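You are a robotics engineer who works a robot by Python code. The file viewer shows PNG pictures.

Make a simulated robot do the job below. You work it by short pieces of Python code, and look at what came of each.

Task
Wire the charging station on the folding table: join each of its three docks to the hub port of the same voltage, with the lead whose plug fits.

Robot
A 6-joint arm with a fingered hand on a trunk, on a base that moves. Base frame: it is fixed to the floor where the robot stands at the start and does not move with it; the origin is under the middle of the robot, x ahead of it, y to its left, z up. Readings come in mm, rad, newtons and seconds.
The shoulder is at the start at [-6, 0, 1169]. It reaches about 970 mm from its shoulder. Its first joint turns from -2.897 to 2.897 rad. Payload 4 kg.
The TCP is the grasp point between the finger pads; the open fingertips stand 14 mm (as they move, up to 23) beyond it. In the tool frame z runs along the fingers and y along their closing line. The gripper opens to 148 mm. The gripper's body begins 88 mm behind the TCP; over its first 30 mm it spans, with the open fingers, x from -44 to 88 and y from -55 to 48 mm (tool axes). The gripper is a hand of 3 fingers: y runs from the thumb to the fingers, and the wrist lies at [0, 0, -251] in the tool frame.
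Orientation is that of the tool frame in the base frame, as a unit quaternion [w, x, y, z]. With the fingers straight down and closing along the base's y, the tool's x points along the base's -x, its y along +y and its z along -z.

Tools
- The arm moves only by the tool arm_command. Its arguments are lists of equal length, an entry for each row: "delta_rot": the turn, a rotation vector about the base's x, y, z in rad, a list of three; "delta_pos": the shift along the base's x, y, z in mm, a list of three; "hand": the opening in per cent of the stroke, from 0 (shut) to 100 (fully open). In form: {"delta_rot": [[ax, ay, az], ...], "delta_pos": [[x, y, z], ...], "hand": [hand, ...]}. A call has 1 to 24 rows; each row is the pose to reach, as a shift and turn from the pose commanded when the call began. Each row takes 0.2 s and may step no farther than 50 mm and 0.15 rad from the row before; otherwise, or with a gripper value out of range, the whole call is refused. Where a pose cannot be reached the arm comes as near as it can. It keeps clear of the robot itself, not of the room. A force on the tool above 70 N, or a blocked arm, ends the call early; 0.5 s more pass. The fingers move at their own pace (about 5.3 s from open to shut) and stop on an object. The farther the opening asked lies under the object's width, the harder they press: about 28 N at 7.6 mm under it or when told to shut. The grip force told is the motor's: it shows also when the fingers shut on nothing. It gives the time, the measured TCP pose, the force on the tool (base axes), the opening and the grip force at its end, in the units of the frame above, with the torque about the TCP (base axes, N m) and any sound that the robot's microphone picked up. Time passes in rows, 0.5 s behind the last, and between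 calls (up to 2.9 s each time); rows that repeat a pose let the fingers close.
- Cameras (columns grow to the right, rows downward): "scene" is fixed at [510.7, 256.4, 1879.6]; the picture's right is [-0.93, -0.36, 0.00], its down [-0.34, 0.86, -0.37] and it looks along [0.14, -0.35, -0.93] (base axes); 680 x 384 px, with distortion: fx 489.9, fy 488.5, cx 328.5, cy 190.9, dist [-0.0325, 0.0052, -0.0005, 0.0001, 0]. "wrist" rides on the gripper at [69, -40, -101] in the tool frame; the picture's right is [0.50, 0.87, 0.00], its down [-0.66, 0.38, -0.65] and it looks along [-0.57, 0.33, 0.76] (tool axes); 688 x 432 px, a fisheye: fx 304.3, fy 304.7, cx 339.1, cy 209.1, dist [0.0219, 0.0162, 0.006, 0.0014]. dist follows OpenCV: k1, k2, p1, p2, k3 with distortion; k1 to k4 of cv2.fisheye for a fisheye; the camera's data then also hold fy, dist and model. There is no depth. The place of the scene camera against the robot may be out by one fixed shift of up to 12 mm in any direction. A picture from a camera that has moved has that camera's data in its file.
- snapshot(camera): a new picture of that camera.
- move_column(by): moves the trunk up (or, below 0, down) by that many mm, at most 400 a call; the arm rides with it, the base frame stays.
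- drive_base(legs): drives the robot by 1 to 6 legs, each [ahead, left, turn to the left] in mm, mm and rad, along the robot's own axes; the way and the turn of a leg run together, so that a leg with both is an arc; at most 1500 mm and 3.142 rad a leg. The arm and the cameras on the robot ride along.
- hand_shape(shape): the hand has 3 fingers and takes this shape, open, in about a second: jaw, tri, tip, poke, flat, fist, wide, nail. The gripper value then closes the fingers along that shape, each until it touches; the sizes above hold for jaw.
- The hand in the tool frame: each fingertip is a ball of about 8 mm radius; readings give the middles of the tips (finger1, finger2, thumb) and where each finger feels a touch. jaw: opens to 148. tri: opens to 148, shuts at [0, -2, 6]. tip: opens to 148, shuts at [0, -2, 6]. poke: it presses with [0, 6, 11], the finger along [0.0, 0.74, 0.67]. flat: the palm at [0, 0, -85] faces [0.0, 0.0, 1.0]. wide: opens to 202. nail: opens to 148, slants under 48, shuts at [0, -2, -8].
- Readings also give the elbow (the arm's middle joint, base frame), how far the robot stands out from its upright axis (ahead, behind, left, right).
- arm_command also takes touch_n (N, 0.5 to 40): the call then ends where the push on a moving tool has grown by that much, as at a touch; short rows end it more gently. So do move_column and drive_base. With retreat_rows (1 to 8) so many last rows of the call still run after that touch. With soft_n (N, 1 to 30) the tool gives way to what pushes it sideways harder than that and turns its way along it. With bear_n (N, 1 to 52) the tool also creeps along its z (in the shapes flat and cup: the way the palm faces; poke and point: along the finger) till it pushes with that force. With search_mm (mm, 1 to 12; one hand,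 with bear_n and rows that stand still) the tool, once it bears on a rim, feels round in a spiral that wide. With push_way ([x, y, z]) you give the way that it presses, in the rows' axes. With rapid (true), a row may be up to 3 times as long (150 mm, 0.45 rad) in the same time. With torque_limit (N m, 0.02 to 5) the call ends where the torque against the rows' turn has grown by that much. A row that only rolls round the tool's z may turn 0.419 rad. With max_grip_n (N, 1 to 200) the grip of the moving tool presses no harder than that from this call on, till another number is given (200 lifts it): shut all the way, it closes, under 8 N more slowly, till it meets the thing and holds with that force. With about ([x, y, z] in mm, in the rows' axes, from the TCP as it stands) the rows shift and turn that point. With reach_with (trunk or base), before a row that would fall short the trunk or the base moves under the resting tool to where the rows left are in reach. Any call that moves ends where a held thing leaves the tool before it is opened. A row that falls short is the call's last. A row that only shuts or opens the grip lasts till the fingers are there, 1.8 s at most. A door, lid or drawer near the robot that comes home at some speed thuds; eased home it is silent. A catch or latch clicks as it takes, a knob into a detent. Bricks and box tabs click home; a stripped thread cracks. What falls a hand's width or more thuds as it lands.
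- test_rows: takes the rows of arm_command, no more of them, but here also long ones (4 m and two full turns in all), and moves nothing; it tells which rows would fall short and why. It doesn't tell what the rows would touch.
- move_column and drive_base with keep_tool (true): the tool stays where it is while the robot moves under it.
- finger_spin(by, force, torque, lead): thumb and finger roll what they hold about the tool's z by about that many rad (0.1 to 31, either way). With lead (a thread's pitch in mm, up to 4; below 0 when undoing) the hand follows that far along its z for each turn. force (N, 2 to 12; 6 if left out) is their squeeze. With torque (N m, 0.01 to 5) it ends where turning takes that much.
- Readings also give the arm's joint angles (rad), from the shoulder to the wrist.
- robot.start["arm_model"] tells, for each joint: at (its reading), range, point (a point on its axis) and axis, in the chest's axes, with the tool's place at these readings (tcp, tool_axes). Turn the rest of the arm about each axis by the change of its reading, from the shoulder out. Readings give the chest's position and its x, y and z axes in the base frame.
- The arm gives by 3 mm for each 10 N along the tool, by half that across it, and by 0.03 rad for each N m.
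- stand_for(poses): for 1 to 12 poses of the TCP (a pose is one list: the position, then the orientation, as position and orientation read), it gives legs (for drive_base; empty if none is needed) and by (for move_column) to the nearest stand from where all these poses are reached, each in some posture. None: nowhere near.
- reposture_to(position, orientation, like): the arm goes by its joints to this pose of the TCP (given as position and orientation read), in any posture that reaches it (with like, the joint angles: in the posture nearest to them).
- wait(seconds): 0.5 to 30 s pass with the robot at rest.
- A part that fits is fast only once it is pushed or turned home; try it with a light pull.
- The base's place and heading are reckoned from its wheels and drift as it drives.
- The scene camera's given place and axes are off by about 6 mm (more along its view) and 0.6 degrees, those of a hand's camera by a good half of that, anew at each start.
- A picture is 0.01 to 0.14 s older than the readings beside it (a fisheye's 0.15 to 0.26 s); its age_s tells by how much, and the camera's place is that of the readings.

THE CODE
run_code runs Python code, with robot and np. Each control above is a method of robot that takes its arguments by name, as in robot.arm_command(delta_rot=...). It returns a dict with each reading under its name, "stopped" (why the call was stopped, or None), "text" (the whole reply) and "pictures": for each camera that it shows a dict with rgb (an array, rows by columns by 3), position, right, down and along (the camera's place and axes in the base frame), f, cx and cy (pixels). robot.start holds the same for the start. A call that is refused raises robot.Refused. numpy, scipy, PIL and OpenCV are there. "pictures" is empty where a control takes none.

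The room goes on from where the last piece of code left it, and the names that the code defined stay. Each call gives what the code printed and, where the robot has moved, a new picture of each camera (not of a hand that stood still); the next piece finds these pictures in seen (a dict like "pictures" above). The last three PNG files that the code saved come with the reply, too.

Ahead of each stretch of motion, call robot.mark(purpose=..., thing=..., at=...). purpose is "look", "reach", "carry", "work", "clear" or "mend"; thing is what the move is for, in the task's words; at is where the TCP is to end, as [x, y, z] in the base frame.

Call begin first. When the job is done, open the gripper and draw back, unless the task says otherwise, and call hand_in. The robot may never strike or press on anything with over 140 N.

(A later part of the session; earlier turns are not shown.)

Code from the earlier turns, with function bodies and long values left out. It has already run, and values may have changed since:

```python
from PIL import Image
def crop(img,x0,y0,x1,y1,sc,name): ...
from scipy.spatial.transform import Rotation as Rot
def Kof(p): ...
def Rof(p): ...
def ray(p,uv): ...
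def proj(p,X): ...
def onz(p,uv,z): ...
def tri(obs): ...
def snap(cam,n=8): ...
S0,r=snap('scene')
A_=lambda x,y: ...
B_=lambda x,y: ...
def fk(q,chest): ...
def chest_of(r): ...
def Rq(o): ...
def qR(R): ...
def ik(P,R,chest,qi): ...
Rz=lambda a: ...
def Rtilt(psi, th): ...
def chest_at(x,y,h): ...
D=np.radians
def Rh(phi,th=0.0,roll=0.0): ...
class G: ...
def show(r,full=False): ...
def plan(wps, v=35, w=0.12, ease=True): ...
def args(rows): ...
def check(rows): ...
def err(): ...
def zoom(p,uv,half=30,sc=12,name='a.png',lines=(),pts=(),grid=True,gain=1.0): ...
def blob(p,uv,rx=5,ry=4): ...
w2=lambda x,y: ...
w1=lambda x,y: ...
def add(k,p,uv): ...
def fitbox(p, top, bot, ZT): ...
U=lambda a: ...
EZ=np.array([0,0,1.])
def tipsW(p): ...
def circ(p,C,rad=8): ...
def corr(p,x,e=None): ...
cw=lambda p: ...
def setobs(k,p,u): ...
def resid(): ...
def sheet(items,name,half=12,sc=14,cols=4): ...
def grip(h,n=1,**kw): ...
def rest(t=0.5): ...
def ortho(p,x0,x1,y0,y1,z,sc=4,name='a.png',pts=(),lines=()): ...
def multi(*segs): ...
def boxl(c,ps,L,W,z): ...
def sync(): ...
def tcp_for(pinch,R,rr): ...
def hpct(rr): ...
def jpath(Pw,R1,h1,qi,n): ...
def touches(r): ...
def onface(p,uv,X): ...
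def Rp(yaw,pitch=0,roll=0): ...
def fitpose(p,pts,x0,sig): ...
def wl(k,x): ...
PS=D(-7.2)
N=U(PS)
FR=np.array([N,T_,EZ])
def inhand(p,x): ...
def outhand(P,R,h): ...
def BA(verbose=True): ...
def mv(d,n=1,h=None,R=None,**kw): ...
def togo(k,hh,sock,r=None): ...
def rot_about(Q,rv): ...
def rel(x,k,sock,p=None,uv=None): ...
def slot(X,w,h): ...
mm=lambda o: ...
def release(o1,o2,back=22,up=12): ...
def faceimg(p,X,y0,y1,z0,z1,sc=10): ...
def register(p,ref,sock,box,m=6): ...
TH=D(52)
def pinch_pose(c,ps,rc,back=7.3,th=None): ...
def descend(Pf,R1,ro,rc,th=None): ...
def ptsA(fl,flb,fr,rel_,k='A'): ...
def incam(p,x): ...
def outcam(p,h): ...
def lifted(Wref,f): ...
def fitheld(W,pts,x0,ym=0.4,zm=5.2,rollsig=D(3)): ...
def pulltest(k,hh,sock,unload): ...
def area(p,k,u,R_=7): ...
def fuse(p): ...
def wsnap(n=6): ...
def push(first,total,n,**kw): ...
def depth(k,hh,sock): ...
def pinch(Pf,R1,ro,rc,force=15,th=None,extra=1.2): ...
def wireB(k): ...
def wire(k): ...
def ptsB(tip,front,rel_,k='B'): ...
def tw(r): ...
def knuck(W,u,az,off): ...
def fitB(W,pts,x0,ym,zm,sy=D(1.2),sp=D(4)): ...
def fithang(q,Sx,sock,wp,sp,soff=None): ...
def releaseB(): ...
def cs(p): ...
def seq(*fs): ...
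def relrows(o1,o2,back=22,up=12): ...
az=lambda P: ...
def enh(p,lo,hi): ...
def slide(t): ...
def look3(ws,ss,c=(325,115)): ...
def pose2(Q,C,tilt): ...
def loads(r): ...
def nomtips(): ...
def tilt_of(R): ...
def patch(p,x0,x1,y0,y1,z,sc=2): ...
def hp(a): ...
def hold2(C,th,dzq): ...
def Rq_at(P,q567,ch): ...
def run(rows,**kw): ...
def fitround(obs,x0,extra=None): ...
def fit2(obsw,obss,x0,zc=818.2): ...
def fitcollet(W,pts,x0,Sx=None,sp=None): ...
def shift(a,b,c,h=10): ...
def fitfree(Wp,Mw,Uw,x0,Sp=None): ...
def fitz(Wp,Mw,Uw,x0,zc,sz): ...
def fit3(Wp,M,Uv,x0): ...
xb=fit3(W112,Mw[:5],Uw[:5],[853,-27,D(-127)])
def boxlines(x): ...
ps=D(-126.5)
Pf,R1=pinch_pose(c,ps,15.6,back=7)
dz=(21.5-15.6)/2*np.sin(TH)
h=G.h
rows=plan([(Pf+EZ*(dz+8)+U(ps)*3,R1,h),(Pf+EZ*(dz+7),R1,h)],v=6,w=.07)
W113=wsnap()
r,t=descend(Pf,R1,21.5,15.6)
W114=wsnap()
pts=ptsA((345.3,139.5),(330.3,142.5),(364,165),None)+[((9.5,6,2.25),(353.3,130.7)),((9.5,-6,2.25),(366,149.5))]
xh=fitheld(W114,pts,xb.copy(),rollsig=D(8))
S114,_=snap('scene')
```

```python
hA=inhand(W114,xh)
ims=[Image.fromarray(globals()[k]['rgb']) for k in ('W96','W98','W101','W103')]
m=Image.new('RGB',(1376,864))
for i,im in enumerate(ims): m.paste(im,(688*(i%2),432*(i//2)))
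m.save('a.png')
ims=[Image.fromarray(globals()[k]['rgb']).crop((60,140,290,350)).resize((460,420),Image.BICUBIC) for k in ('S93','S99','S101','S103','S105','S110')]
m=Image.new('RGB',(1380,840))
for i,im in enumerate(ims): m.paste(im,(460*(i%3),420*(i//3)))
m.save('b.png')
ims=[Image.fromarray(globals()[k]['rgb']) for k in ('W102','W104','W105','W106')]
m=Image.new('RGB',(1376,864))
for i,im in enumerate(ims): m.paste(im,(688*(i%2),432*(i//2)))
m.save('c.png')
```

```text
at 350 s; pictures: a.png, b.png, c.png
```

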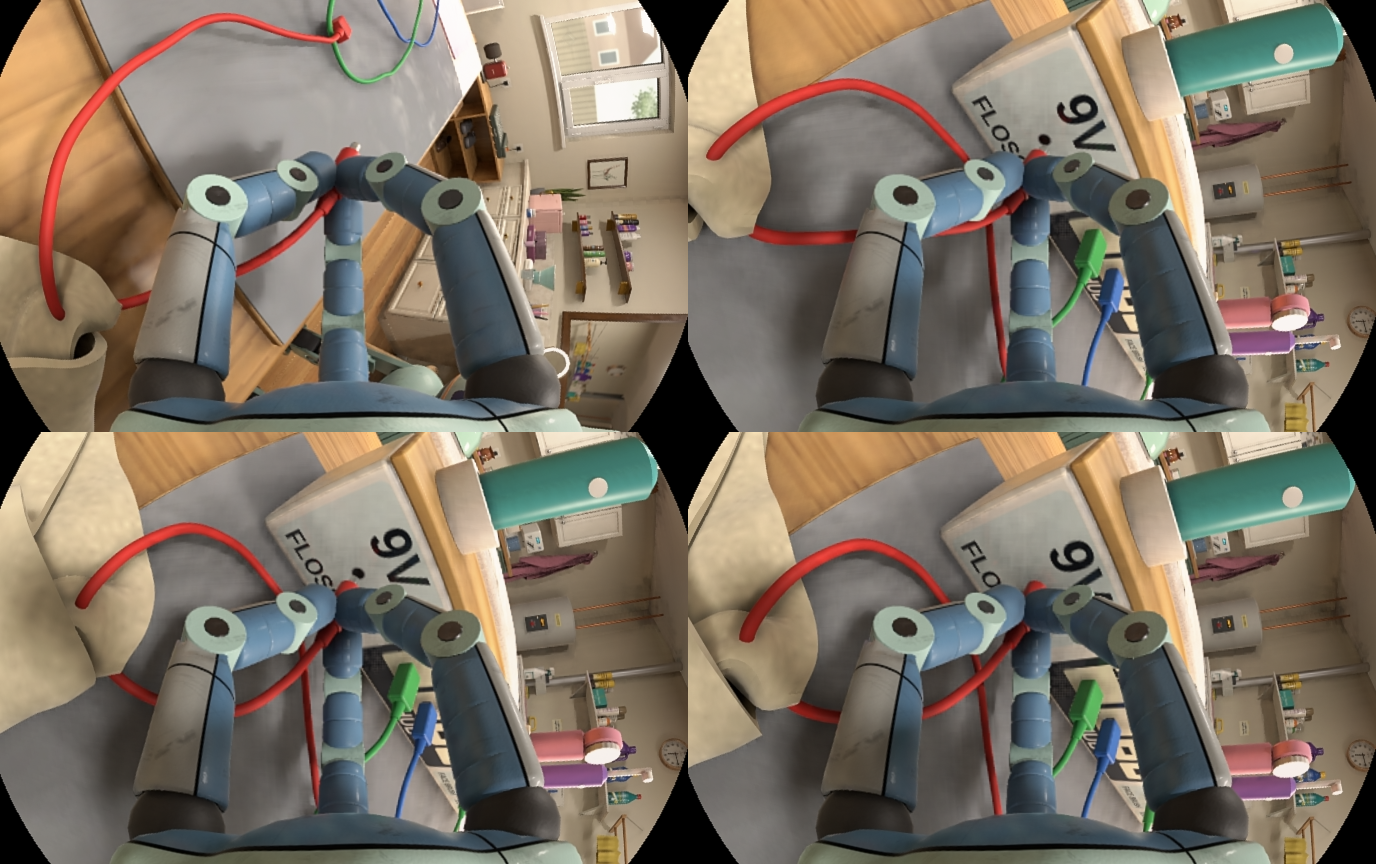

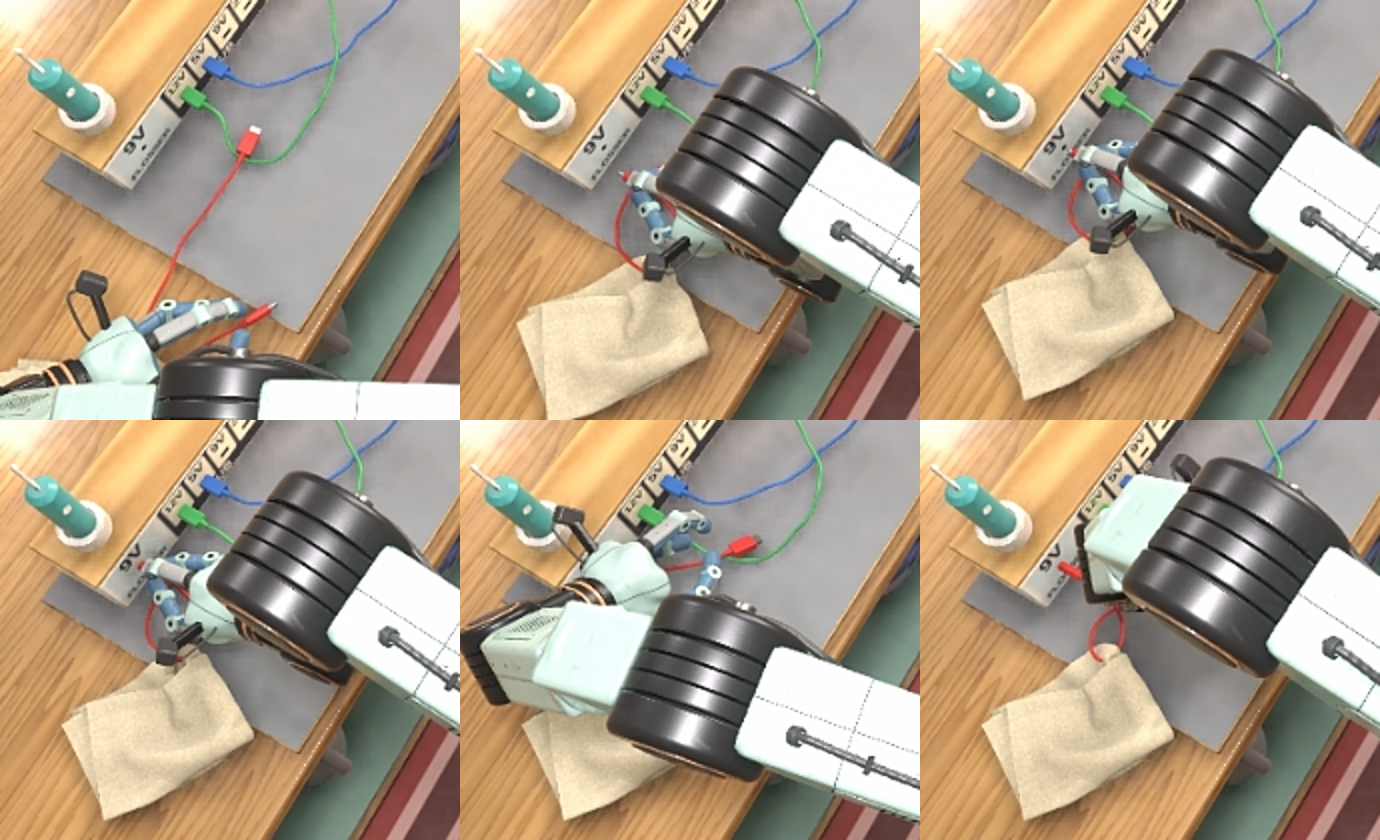

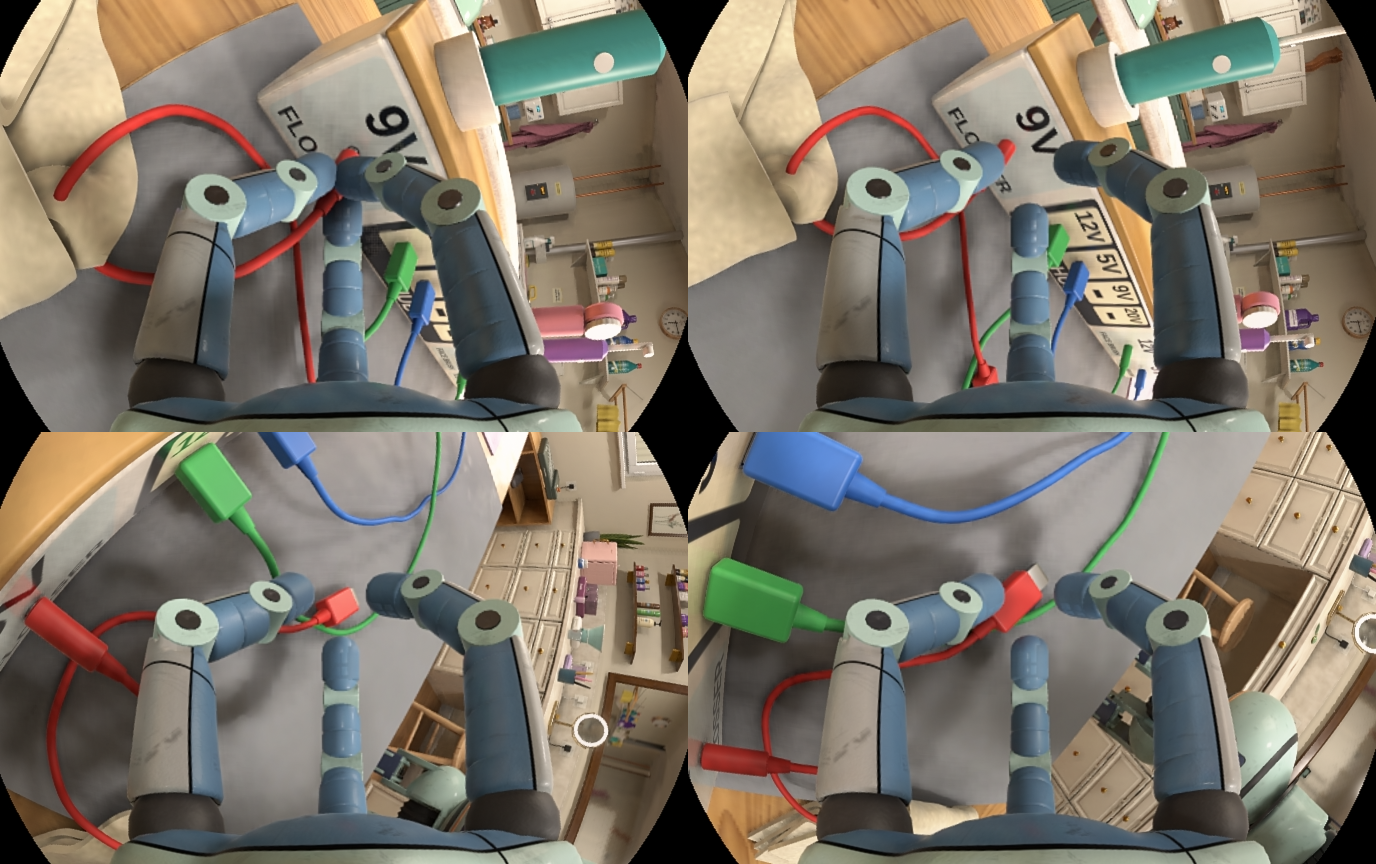

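```python
R2=Rh(D(-96),TH);P2=np.array([940,-92,868.])
robot.mark(purpose="carry",thing="red lead's flat plug",at=[float(v) for v in P2])
P=G.P.copy();R=G.R
rows=seq(lambda:[(P+EZ*z,R,0) for z in (4,10,18)],lambda:plan([(P+EZ*30+np.array([10,-10,0]),R,0),(P2,R2,0)],v=16,w=.08))
print(len(rows),robot.test_rows(**args(rows))['text'].split('\n')[0]);print('cam',P2+R2@[69,-40,-101],'wrist',P2+R2@[0,0,-251])
r=run(rows,max_grip_n=20);rest();show(G.r)
W115=wsnap();S115,_=snap('scene')
zoom(cw(W115),(340,165),(45,40),10,'a.png',lines=boxlines(outhand(W115['P'],W115['R'],hA)))
zoom(cs(S115),(175,245),(115,105),5,'b.png')
```

```text
11 every row is in reach
cam [1014.52  -44.42  961.51] wrist [ 960.67  104.71 1022.53]
time: 353.7
position: [939.9, -92.6, 867.9]
orientation: [0.394, 0.753, -0.489, 0.197]
wrist_force: [-0.4, 0.0, 0.3]
mean force: [0.22, 0.32, -0.2]
torque: [-0.03, 0.0, -0.03]
grip_width: 20.7
gripper_force: 19.2
fingertips: [[-0.2, 0.4, -2.8], [-11.7, 7.9, 4.0], [-0.3, -16.1, 4.4]]
touch: [-, [-9.6, 3.5, 3.6], [-1.6, -12.7, 4.1]]
joint angles: [0.119, 1.107, 0.0, 1.34, 1.998, -1.042, 0.293]
chest position: [341.6, 177.0, 1171.4]
at 354 s; pictures: scene, wrist, a.png, b.png
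```

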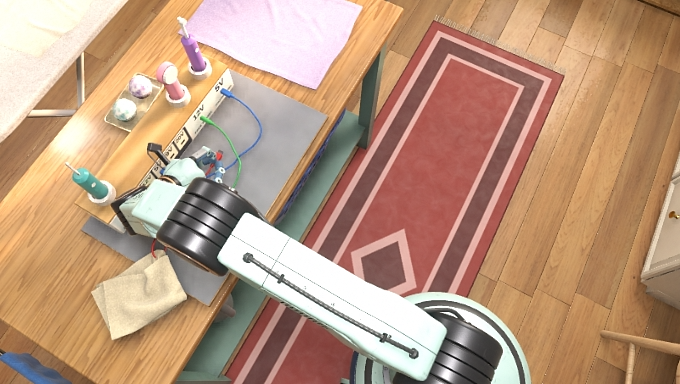

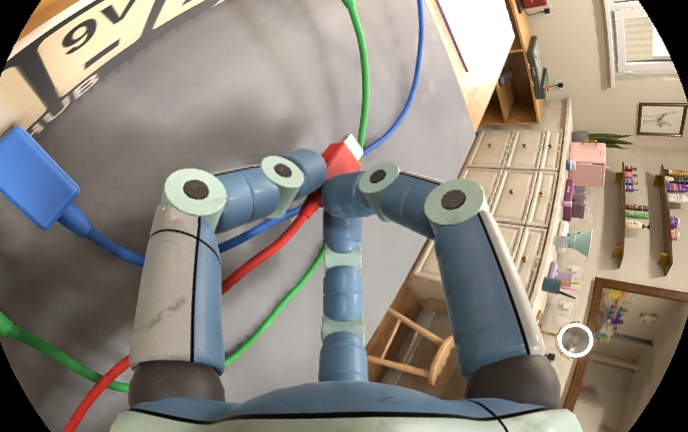

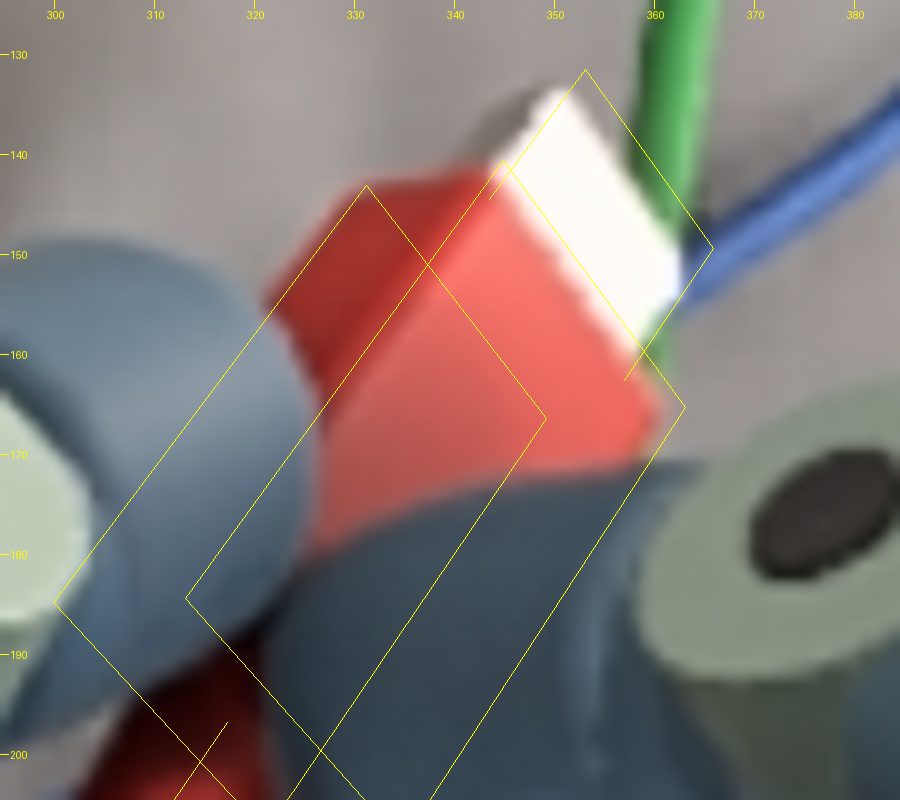

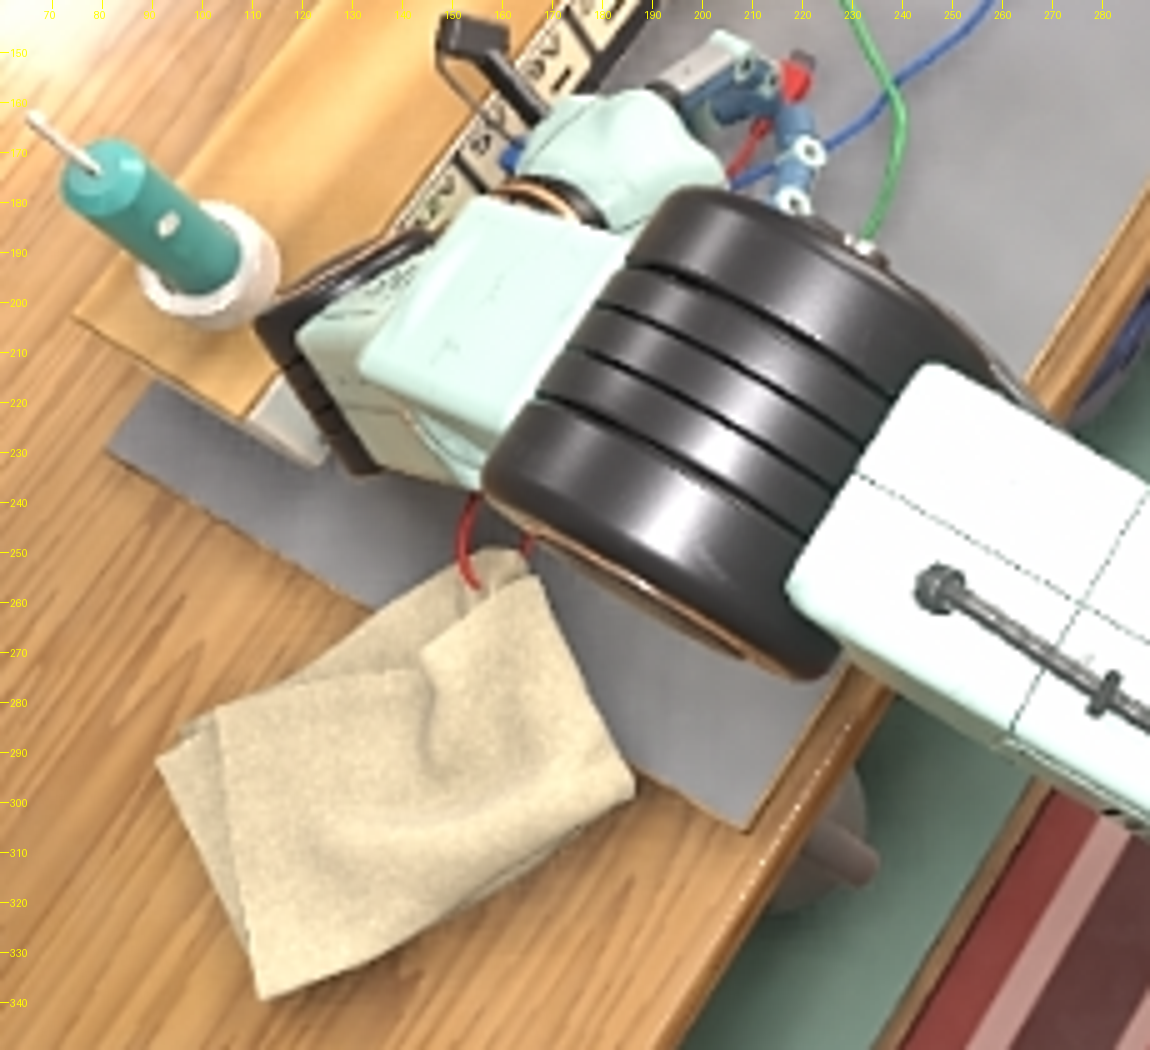

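```python
dirp=np.r_[U(D(-97))[:2],0.0]
P=G.P.copy();R=G.R
robot.mark(purpose="mend",thing="red lead caught in the cloth",at=[float(v) for v in P+dirp*45])
r=run([(P+dirp*3*(i+1)-EZ*min(i+1,6)*1.0,R,0) for i in range(15)],touch_n=8,max_grip_n=24);rest();show(G.r);print(G.P)
W116=wsnap();S116,_=snap('scene')
zoom(cw(W116),(340,165),(45,40),10,'a.png',lines=boxlines(outhand(W116['P'],W116['R'],hA)))
zoom(cs(S116),(175,245),(115,105),5,'b.png')
print(shift(S115,S116,(112,335)),shift(S115,S116,(184,296)))
```

```text
time: 357.8
position: [933.2, -136.9, 862.1]
orientation: [0.394, 0.752, -0.49, 0.197]
wrist_force: [-0.4, 0.5, -0.2]
mean force: [0.18, 0.86, -0.43]
torque: [-0.02, 0.01, -0.01]
grip_width: 21.2
gripper_force: 23.8
fingertips: [[-2.5, -0.1, -4.0], [-11.7, 7.9, 4.0], [0.1, -15.1, 4.2]]
touch: [[-7.2, -0.3, 4.5], [-9.9, 4.5, 3.7], [-1.4, -11.1, 4.0]]
joint angles: [0.194, 1.124, 0.0, 1.325, 1.953, -0.997, 0.271]
chest position: [341.6, 177.0, 1171.4]
[ 934.52 -136.66  862.  ]
(array([5.25, 6.  ]), 0.06) (array([-4.12, -6.  ]), 0.6)
at 358 s; pictures: scene, wrist, a.png, b.png
```

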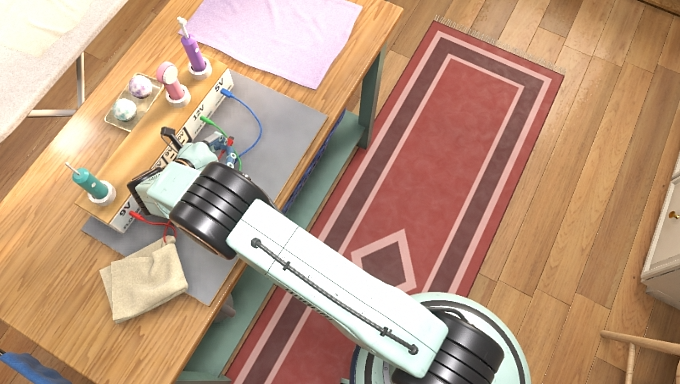

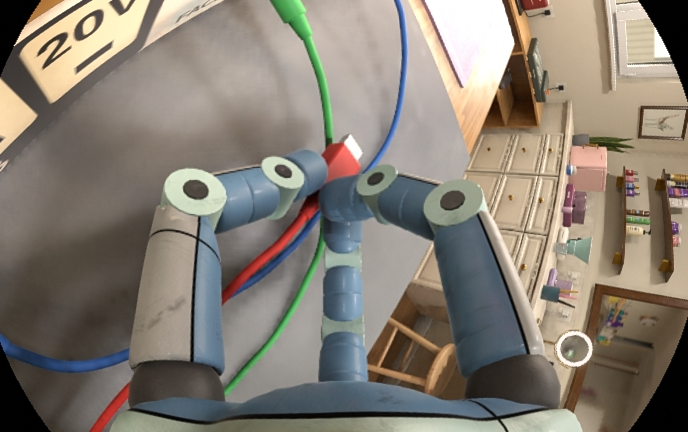

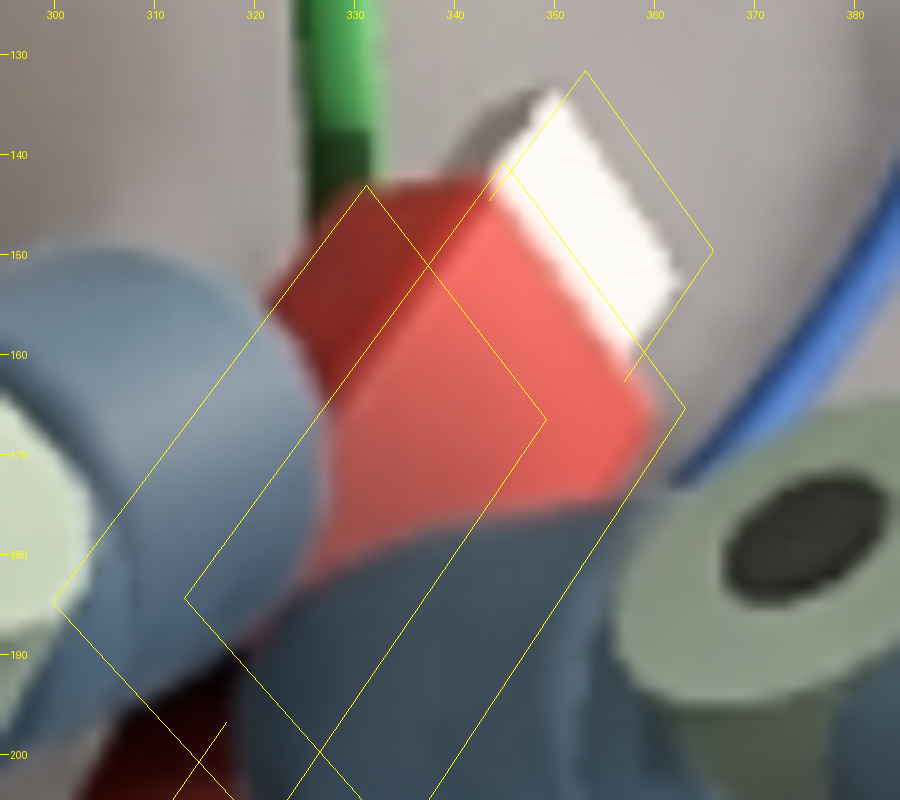

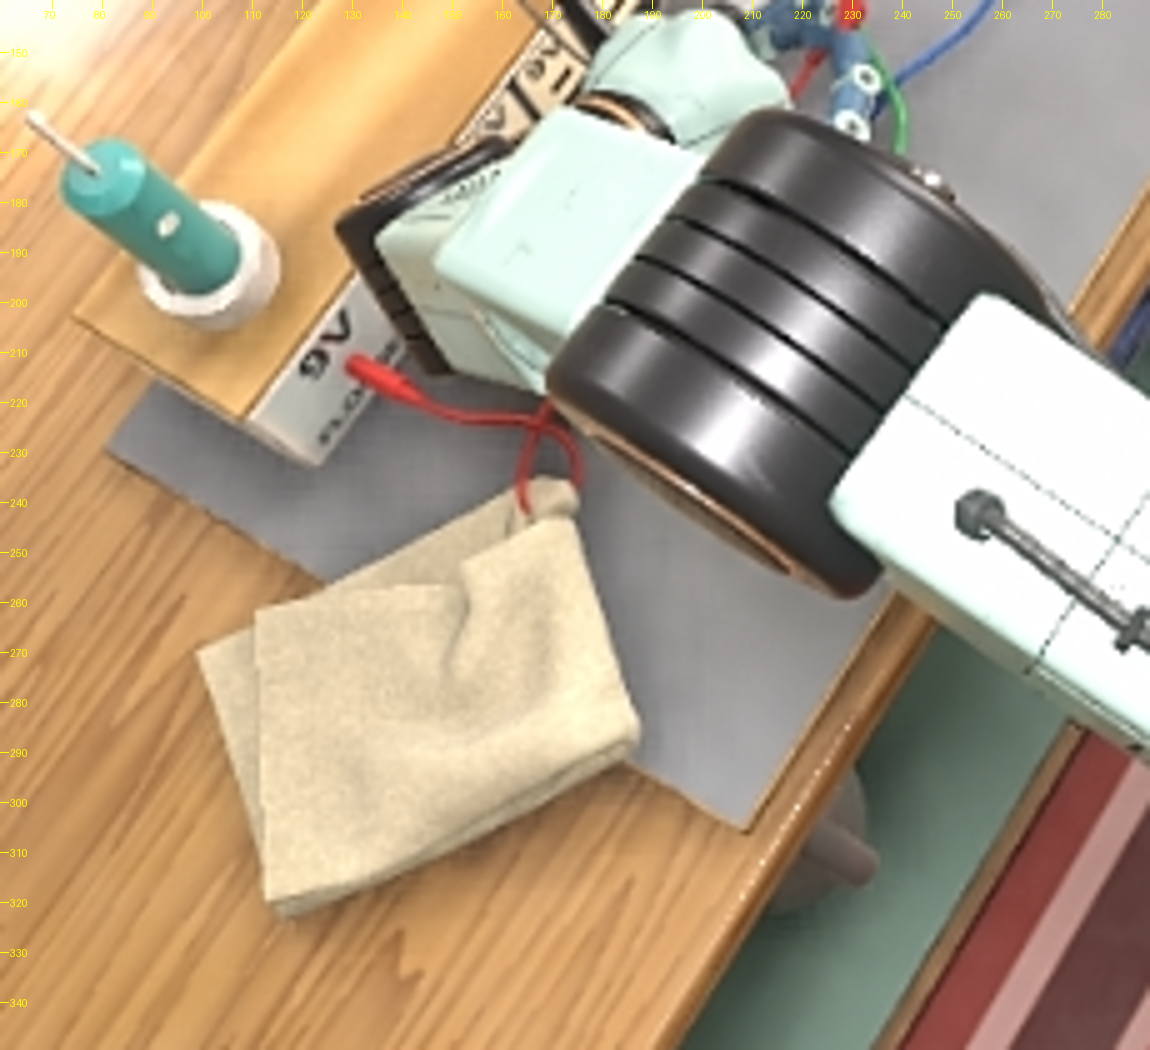

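```python
pts=ptsA((343.3,141.3),(329,143),(360.7,167),None)+[((9.5,6,2.25),(350.2,133)),((9.5,-6,2.25),(363,153))]
xh=fitheld(W116,pts,outhand(W116['P'],W116['R'],hA),rollsig=D(8));print(xh[:3],np.degrees(xh[3:]))
hA=inhand(W116,xh)
Rt=Rp(PS,0,0)@hA[1].T
def Pins(gap,Rt): return G.X['h9']-N*(gap+9.5)-Rt@hA[0]
Pt=Pins(14,Rt);print(Pt,Rot.from_matrix(Rt@Rh(PS,TH).T).as_rotvec(degrees=True),G.X['h9'])
rows=plan([(np.array([948,-100,880.]),Rh(D(-62),TH),0),(np.array([972,-68,876.]),Rh(D(-22),TH),0),(Pt-N*8+EZ*2,Rt,0),(Pt,Rt,0)],v=9,w=.11)
print(len(rows),robot.test_rows(**args(rows[:24]))['text'])
q=G.r['joint angles'];ch=chest_of(G.r)
for x in rows:
    q,e=ik(x[0],x[1],ch,q);print(np.round(q,2),np.round(e,2),(x[0]+x[1]@[69,-40,-101]).round())
```

```text
res [ 0.1  0.4  0.1  1.  -0.6 -0.1  0.9  0.3 -0.2 -1.4] mid in plug [-23.61  -0.53   5.42]
[ 931.52 -159.55  847.63] [-96.5    2.9   -1.86]
[991.7  -67.34 864.43] [ 1.17 -3.35  0.13] [1038.03  -72.23  851.07]
16 every row is in reach
fingertips at the last pose, as now bent (base frame): [[986.0, -69.0, 865.0], [989.0, -81.0, 856.0], [991.0, -55.0, 856.0]]
[ 0.19  1.08  0.    1.42  1.85 -0.92  0.32] 0.0 [1006.  -75.  959.]
[ 0.18  1.04  0.    1.51  1.73 -0.86  0.37] 0.0 [1002.  -62.  962.]
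[ 0.18  1.    0.    1.59  1.6  -0.8   0.43] 0.0 [998. -49. 965.]
[ 0.19  0.97  0.    1.67  1.45 -0.76  0.49] 0.0 [993. -37. 968.]
[ 0.2   0.94  0.    1.74  1.3  -0.72  0.56] 0.0 [987. -26. 971.]
[ 0.21  0.92  0.    1.79  1.13 -0.69  0.64] 0.0 [982. -17. 973.]
[ 0.23  0.91  0.    1.84  0.96 -0.67  0.72] 0.0 [977.  -9. 973.]
[ 0.25  0.9   0.    1.87  0.78 -0.66  0.79] 0.0 [971.  -2. 972.]
[ 0.28  0.89  0.    1.9   0.6  -0.65  0.87] 0.0 [966.   4. 972.]
[ 0.3   0.89  0.    1.92  0.42 -0.65  0.94] 0.0 [960.   9. 971.]
[ 0.33  0.89  0.    1.93  0.24 -0.65  1.  ] 0.0 [955.  13. 970.]
[ 0.37  0.89  0.    1.94  0.06 -0.65  1.06] 0.0 [949.  16. 970.]
[ 0.4   0.9   0.    1.93 -0.13 -0.67  1.13] 0.0 [943.  15. 967.]
[ 0.45  0.93  0.    1.9  -0.32 -0.71  1.2 ] 0.0 [938.  12. 963.]
[ 0.49  0.96  0.    1.86 -0.5  -0.74  1.26] 0.0 [932.   7. 959.]
[ 0.48  0.97  0.    1.83 -0.51 -0.73  1.28] 0.0 [940.   6. 957.]
at 358 s; pictures: scene, wrist
```

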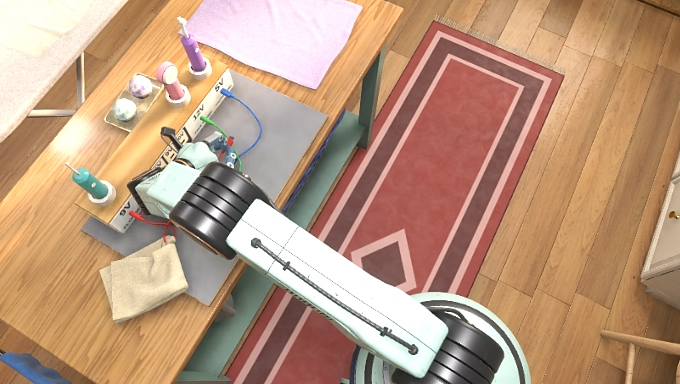

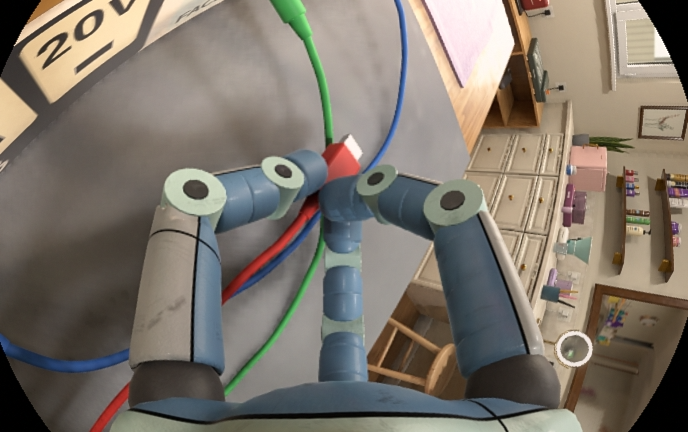

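```python
robot.mark(purpose="carry",thing="red lead's flat plug to the hub's 9V port",at=[float(v) for v in Pt])
r=run(rows,max_grip_n=21);rest();show(G.r)
W117=wsnap();S117,_=snap('scene')
x=outhand(W117['P'],W117['R'],hA)
sock=lambda X:[X+np.array([(0,6.3,2.5),(0,-6.3,2.5),(0,-6.3,-2.5),(0,6.3,-2.5),(0,6.3,2.5)])@FR]
zoom(cw(W117),(352,140),(45,45),10,'a.png',lines=boxlines(x)+sock(G.X['h9']))
zoom(cw(W117),(352,140),(45,45),10,'b.png')
```

```text
time: 362.0
position: [990.8, -68.8, 863.7]
orientation: [0.136, 0.869, 0.171, 0.443]
wrist_force: [1.0, 0.5, 0.5]
mean force: [0.24, -0.3, -0.25]
torque: [-0.01, 0.05, -0.03]
grip_width: 21.7
gripper_force: 15.3
fingertips: [[2.7, 1.9, -1.3], [-11.7, 7.9, 4.0], [0.1, -15.8, 4.3]]
touch: [-, [-8.8, 2.5, 4.6], [-1.2, -11.8, 3.9]]
joint angles: [0.485, 0.97, 0.0, 1.838, -0.506, -0.73, 1.272]
chest position: [341.6, 176.9, 1171.4]
at 362 s; pictures: scene, wrist, a.png, b.png
```

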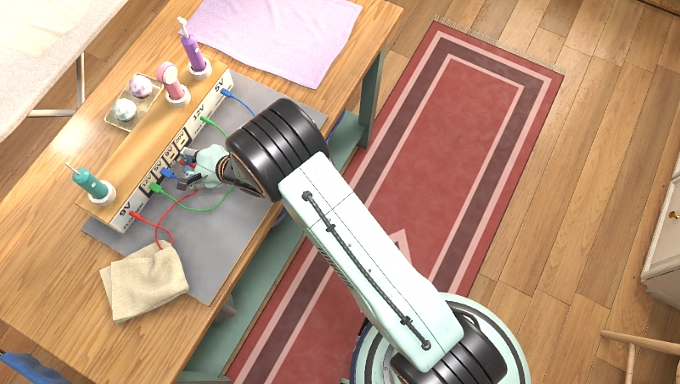

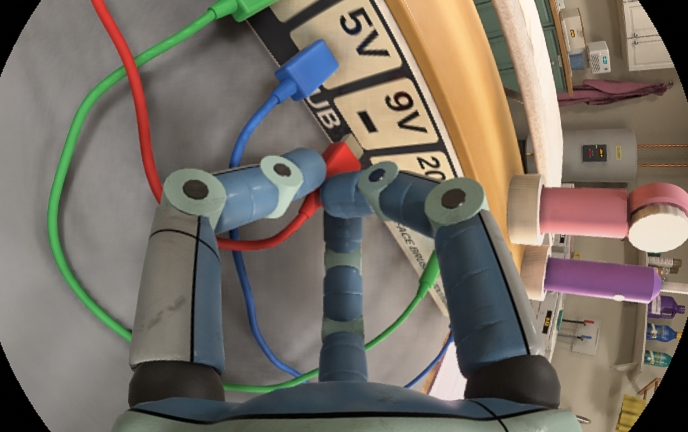

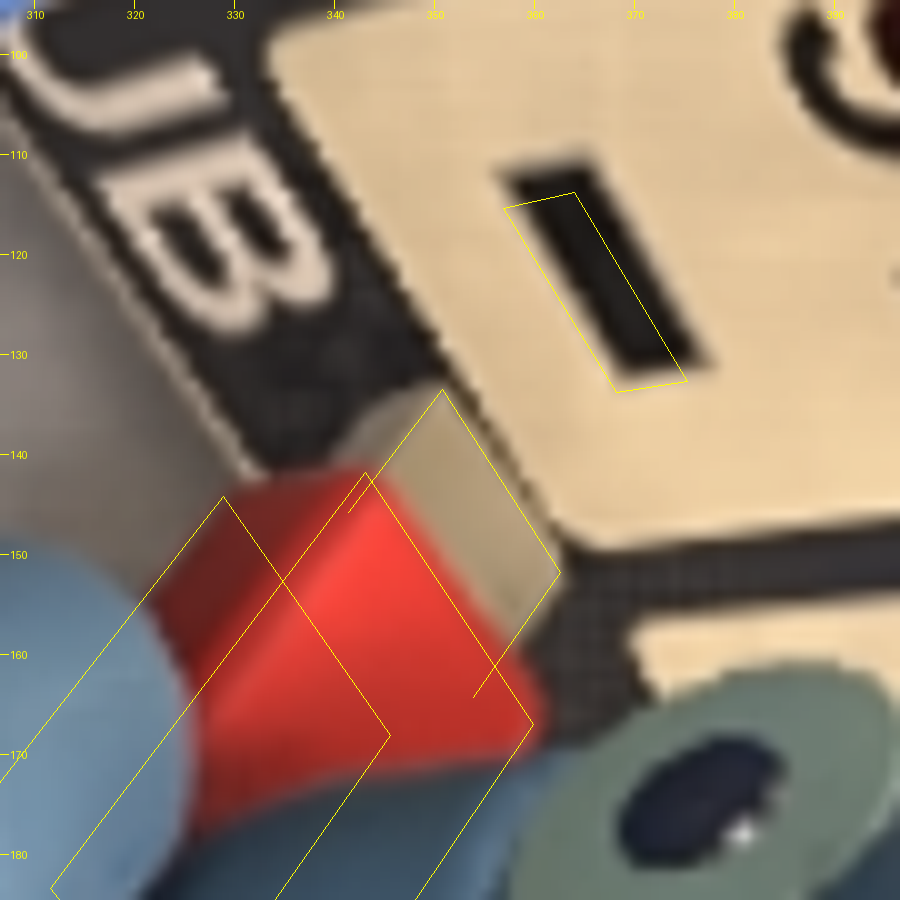

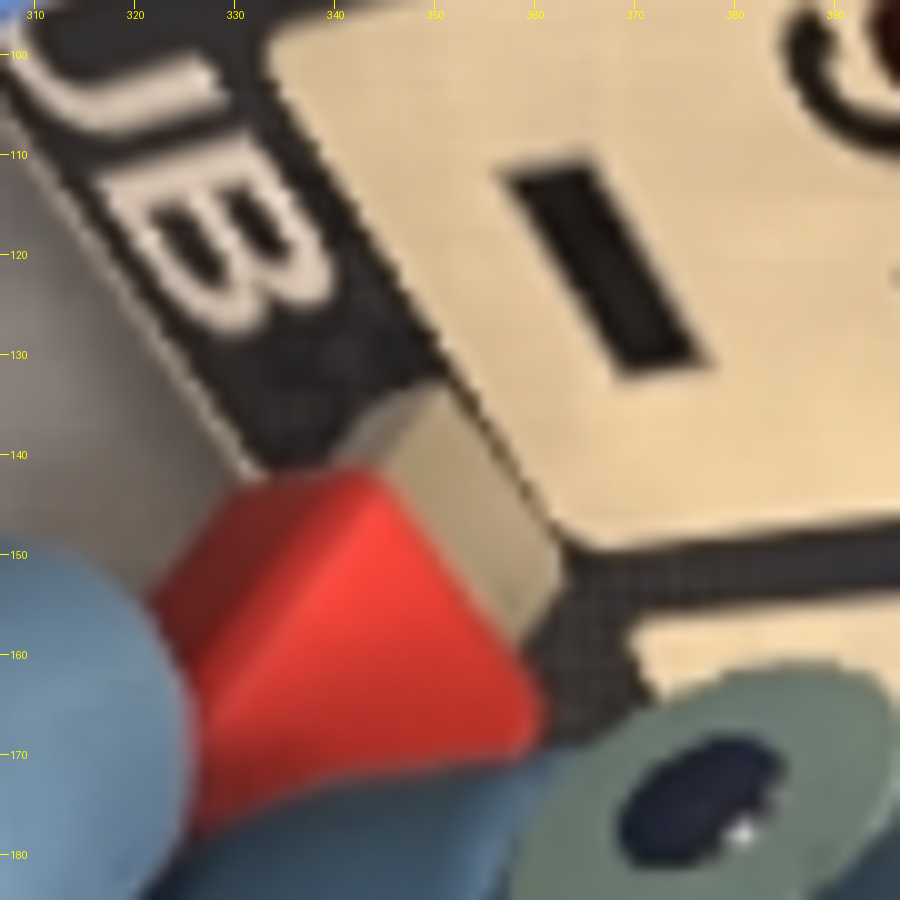

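```python
pts=ptsA((343.8,140.8),(329.8,143),(362,166),None)+[((9.5,6,2.25),(351.2,132)),((9.5,-6,2.25),(364.3,152))]
xh=fitheld(W117,pts,outhand(W117['P'],W117['R'],hA),rollsig=D(5));hA=inhand(W117,xh)
rel(xh,'A','h9');rel(xh,'A','h9',cw(W117),(367,121.2))
Xs=onface(cw(W117),(367,121.2),G.X['h9']);print(Xs,G.X['h9'])
for uv in [(355.7,111.3),(365.3,109.7),(378.3,131),(368.5,132.8)]: print(FR@(onface(cw(W117),uv,G.X['h9'])-Xs))
tip=xh[:3]+Rp(*xh[3:])@[9.5,0,0];d=FR@(Xs-tip);print(d,np.array(G.r['position'])-G.P)
if abs(d[1])<3 and abs(d[2])<3:
    robot.mark(purpose="work",thing="red lead's flat plug into the hub's 9V port",at=[float(v) for v in G.P+N*(d[0]+9.5)])
    r=mv([d[0]-3.5,d[1],d[2]],3)
    W118=wsnap();x=togo('A',hA,'h9')
    zoom(cw(W118),(352,140),(35,35),12,'a.png',lines=boxlines(x)+sock(Xs))
    zoom(cw(W118),(352,140),(35,35),12,'b.png')
```

```text
res [ 0.1  0.1  0.3  0.7 -0.6 -0.1  0.6  0.6 -0.3 -1.2] mid in plug [-24.46  -0.17   5.07]
tip->socket [14.23  1.15  0.02] ypr [ 0.12 -0.16 -1.95]
tip->socket [14.23  2.77  1.62] ypr [ 0.12 -0.16 -1.95]
[1038.23  -70.62  852.67] [1038.03  -72.23  851.07]
[-0.    7.21 -3.24]
[-0.    6.84  3.13]
[-0.   -7.17  3.39]
[-0.   -7.3  -3.47]
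[14.23  2.77  1.62] [-0.9  -1.46 -0.73]
to go [ 3.53 -0.69 -0.52] ypr [ 0.1  -0.11 -1.94] F [-0.26 -0.34 -0.2 ]
at 363 s; pictures: scene, wrist, a.png, b.png
```

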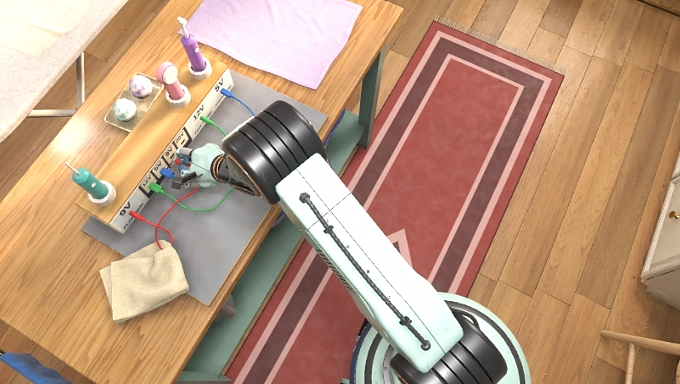

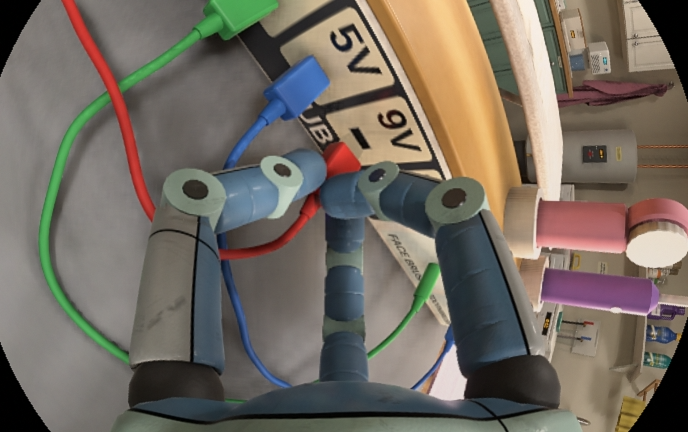

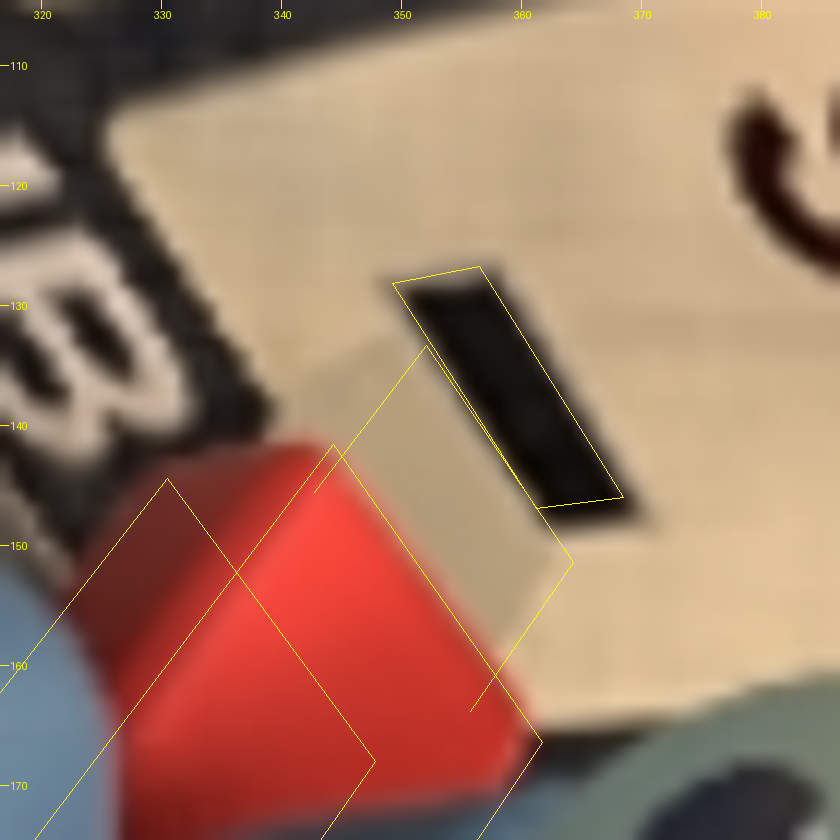

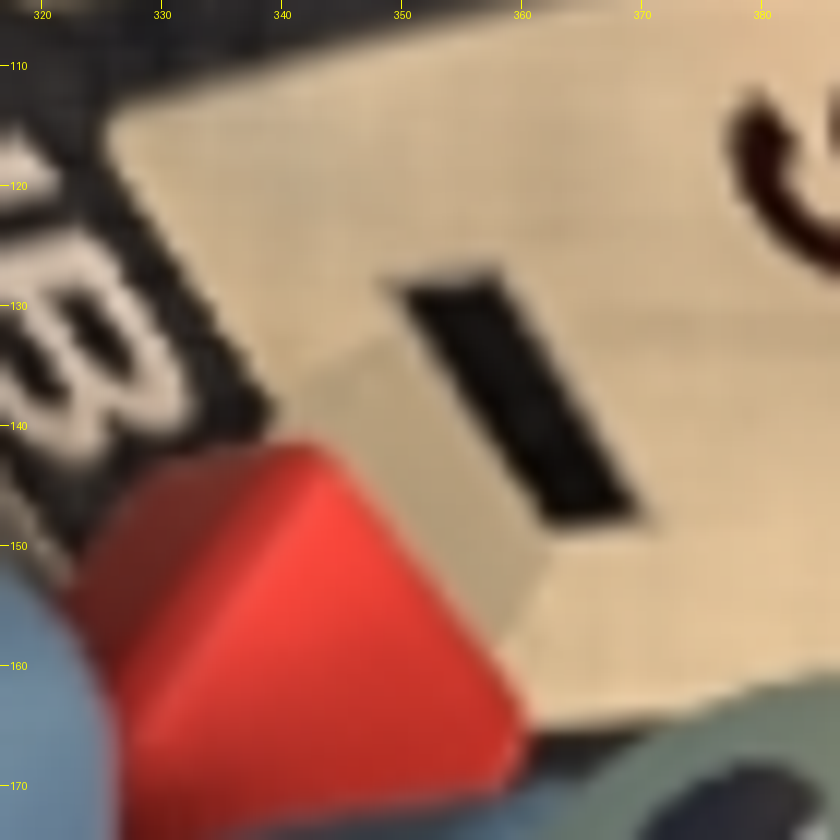

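```python
pts=ptsA((343.3,140.6),(329.5,142.8),(361.5,165.5),None)+[((9.5,6,2.25),(350.5,131.8)),((9.5,-6,2.25),(363.3,151))]
xh=fitheld(W118,pts,outhand(W118['P'],W118['R'],hA),rollsig=D(5));hA=inhand(W118,xh)
Xs=onface(cw(W118),(359.75,137.95),G.X['h9']);print(Xs)
tip=xh[:3]+Rp(*xh[3:])@[9.5,0,0];d=FR@(Xs-tip);print(d,np.degrees(xh[3:]))
G.X['h9']=Xs
if abs(d[1])<2 and abs(d[2])<2:
    r=push([1.5,d[1]*.8,d[2]*.8],16,12,touch_n=8);print(r['stopped'],[l for l in r['text'].split('\n') if 'heard' in l])
    dd=depth('A',hA,'h9');print(dd)
    W119=wsnap();zoom(cw(W119),(348,150),(40,40),10,'a.png')
```

```text
res [ 0.2 -0.1 -0.1  0.6 -0.5 -0.1  0.5  0.4  0.  -0.7] mid in plug [-24.32   0.14   5.38]
[1038.16  -71.2   852.83]
[ 3.92 -0.66  1.05] [-6.74  0.69 -1.58]
STOPPED: stopped in row 10: the force on the tool changed by as much as was asked; the commanded pose now lies on the row's line, as far along as the tool got
stopped in row 10: the force on the tool changed by as much as was asked; the commanded pose now lies on the row's line, as far along as the tool got []
to go [-1.52 -0.24  0.01] ypr [ 0.56  0.98 -1.59] F [-1.54  1.02 -0.1 ]
1.522867754126178
at 366 s; pictures: scene, wrist, a.png
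```

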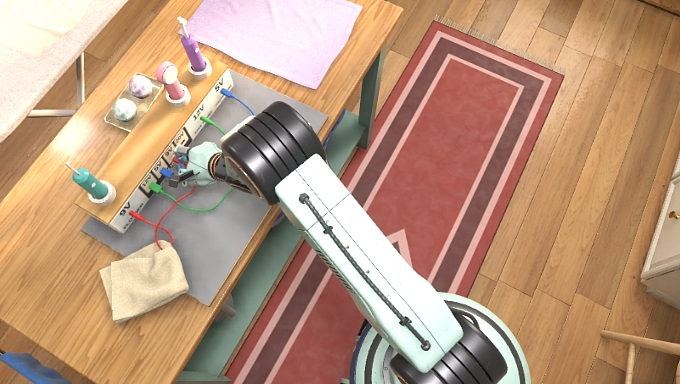

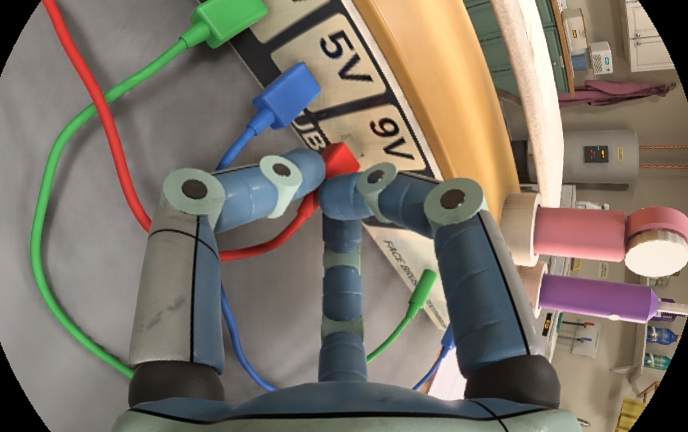

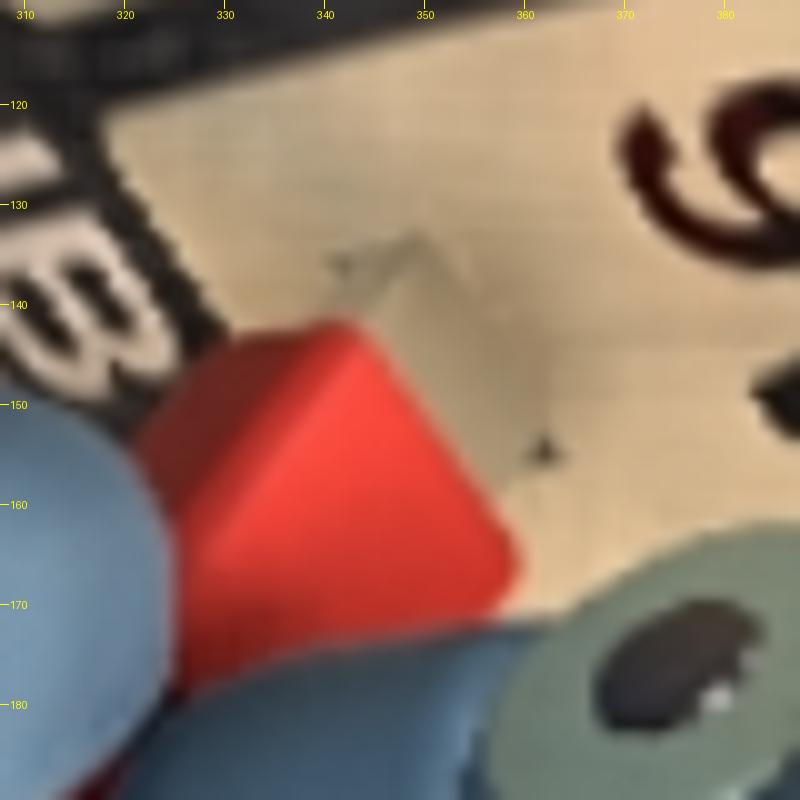

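```python
W119=wsnap(10)
def ez(W,c,h,sc,lo,hi,name):
    a=W['fl'][c[1]-h:c[1]+h,c[0]-h:c[0]+h].astype(np.float32);m=a[h-12:h+2,h-4:h+14].reshape(-1,3);m=m[m[:,1]>100].mean(0)
    q=dict(W);q['rgb']=np.clip((W['fl']-m)*3.5+128,0,255).astype(np.uint8);zoom(q,c,h,sc,name)
ez(W119,(351,146),22,20,0,0,'a.png');ez(W118,(354,143),22,20,0,0,'b.png')
print(shift(W118,W119,(340,150),6))
print(W119['P']-W118['P'],G.P-W119['P'],G.r['torque'],G.r['fingertips'])
for W,uv in ((W117,(332.5,97.5)),(W118,(324.5,114.3)),(W119,(317,120.5))): print(onface(cw(W),uv,G.X['h9']))
print(proj(cw(W119),slot(G.X['h9'],14.4,6.6)))
```

```text
(array([-2. ,  2.5]), 1.0)
[ 5.68 -0.58  1.81] [-0.27 -0.58 -0.6 ] [0.0, -0.01, -0.01] [[-1.3, -1.0, -4.1], [-12.5, 6.9, 3.5], [0.1, -15.8, 4.3]]
[1040.56  -52.25  840.4 ]
[1040.43  -53.28  840.32]
[1040.48  -52.87  841.53]
[[349.05 133.66]
 [363.2  155.64]
 [353.72 156.62]
 [339.56 135.38]
 [349.05 133.66]]
at 366 s; pictures: a.png, b.png
```

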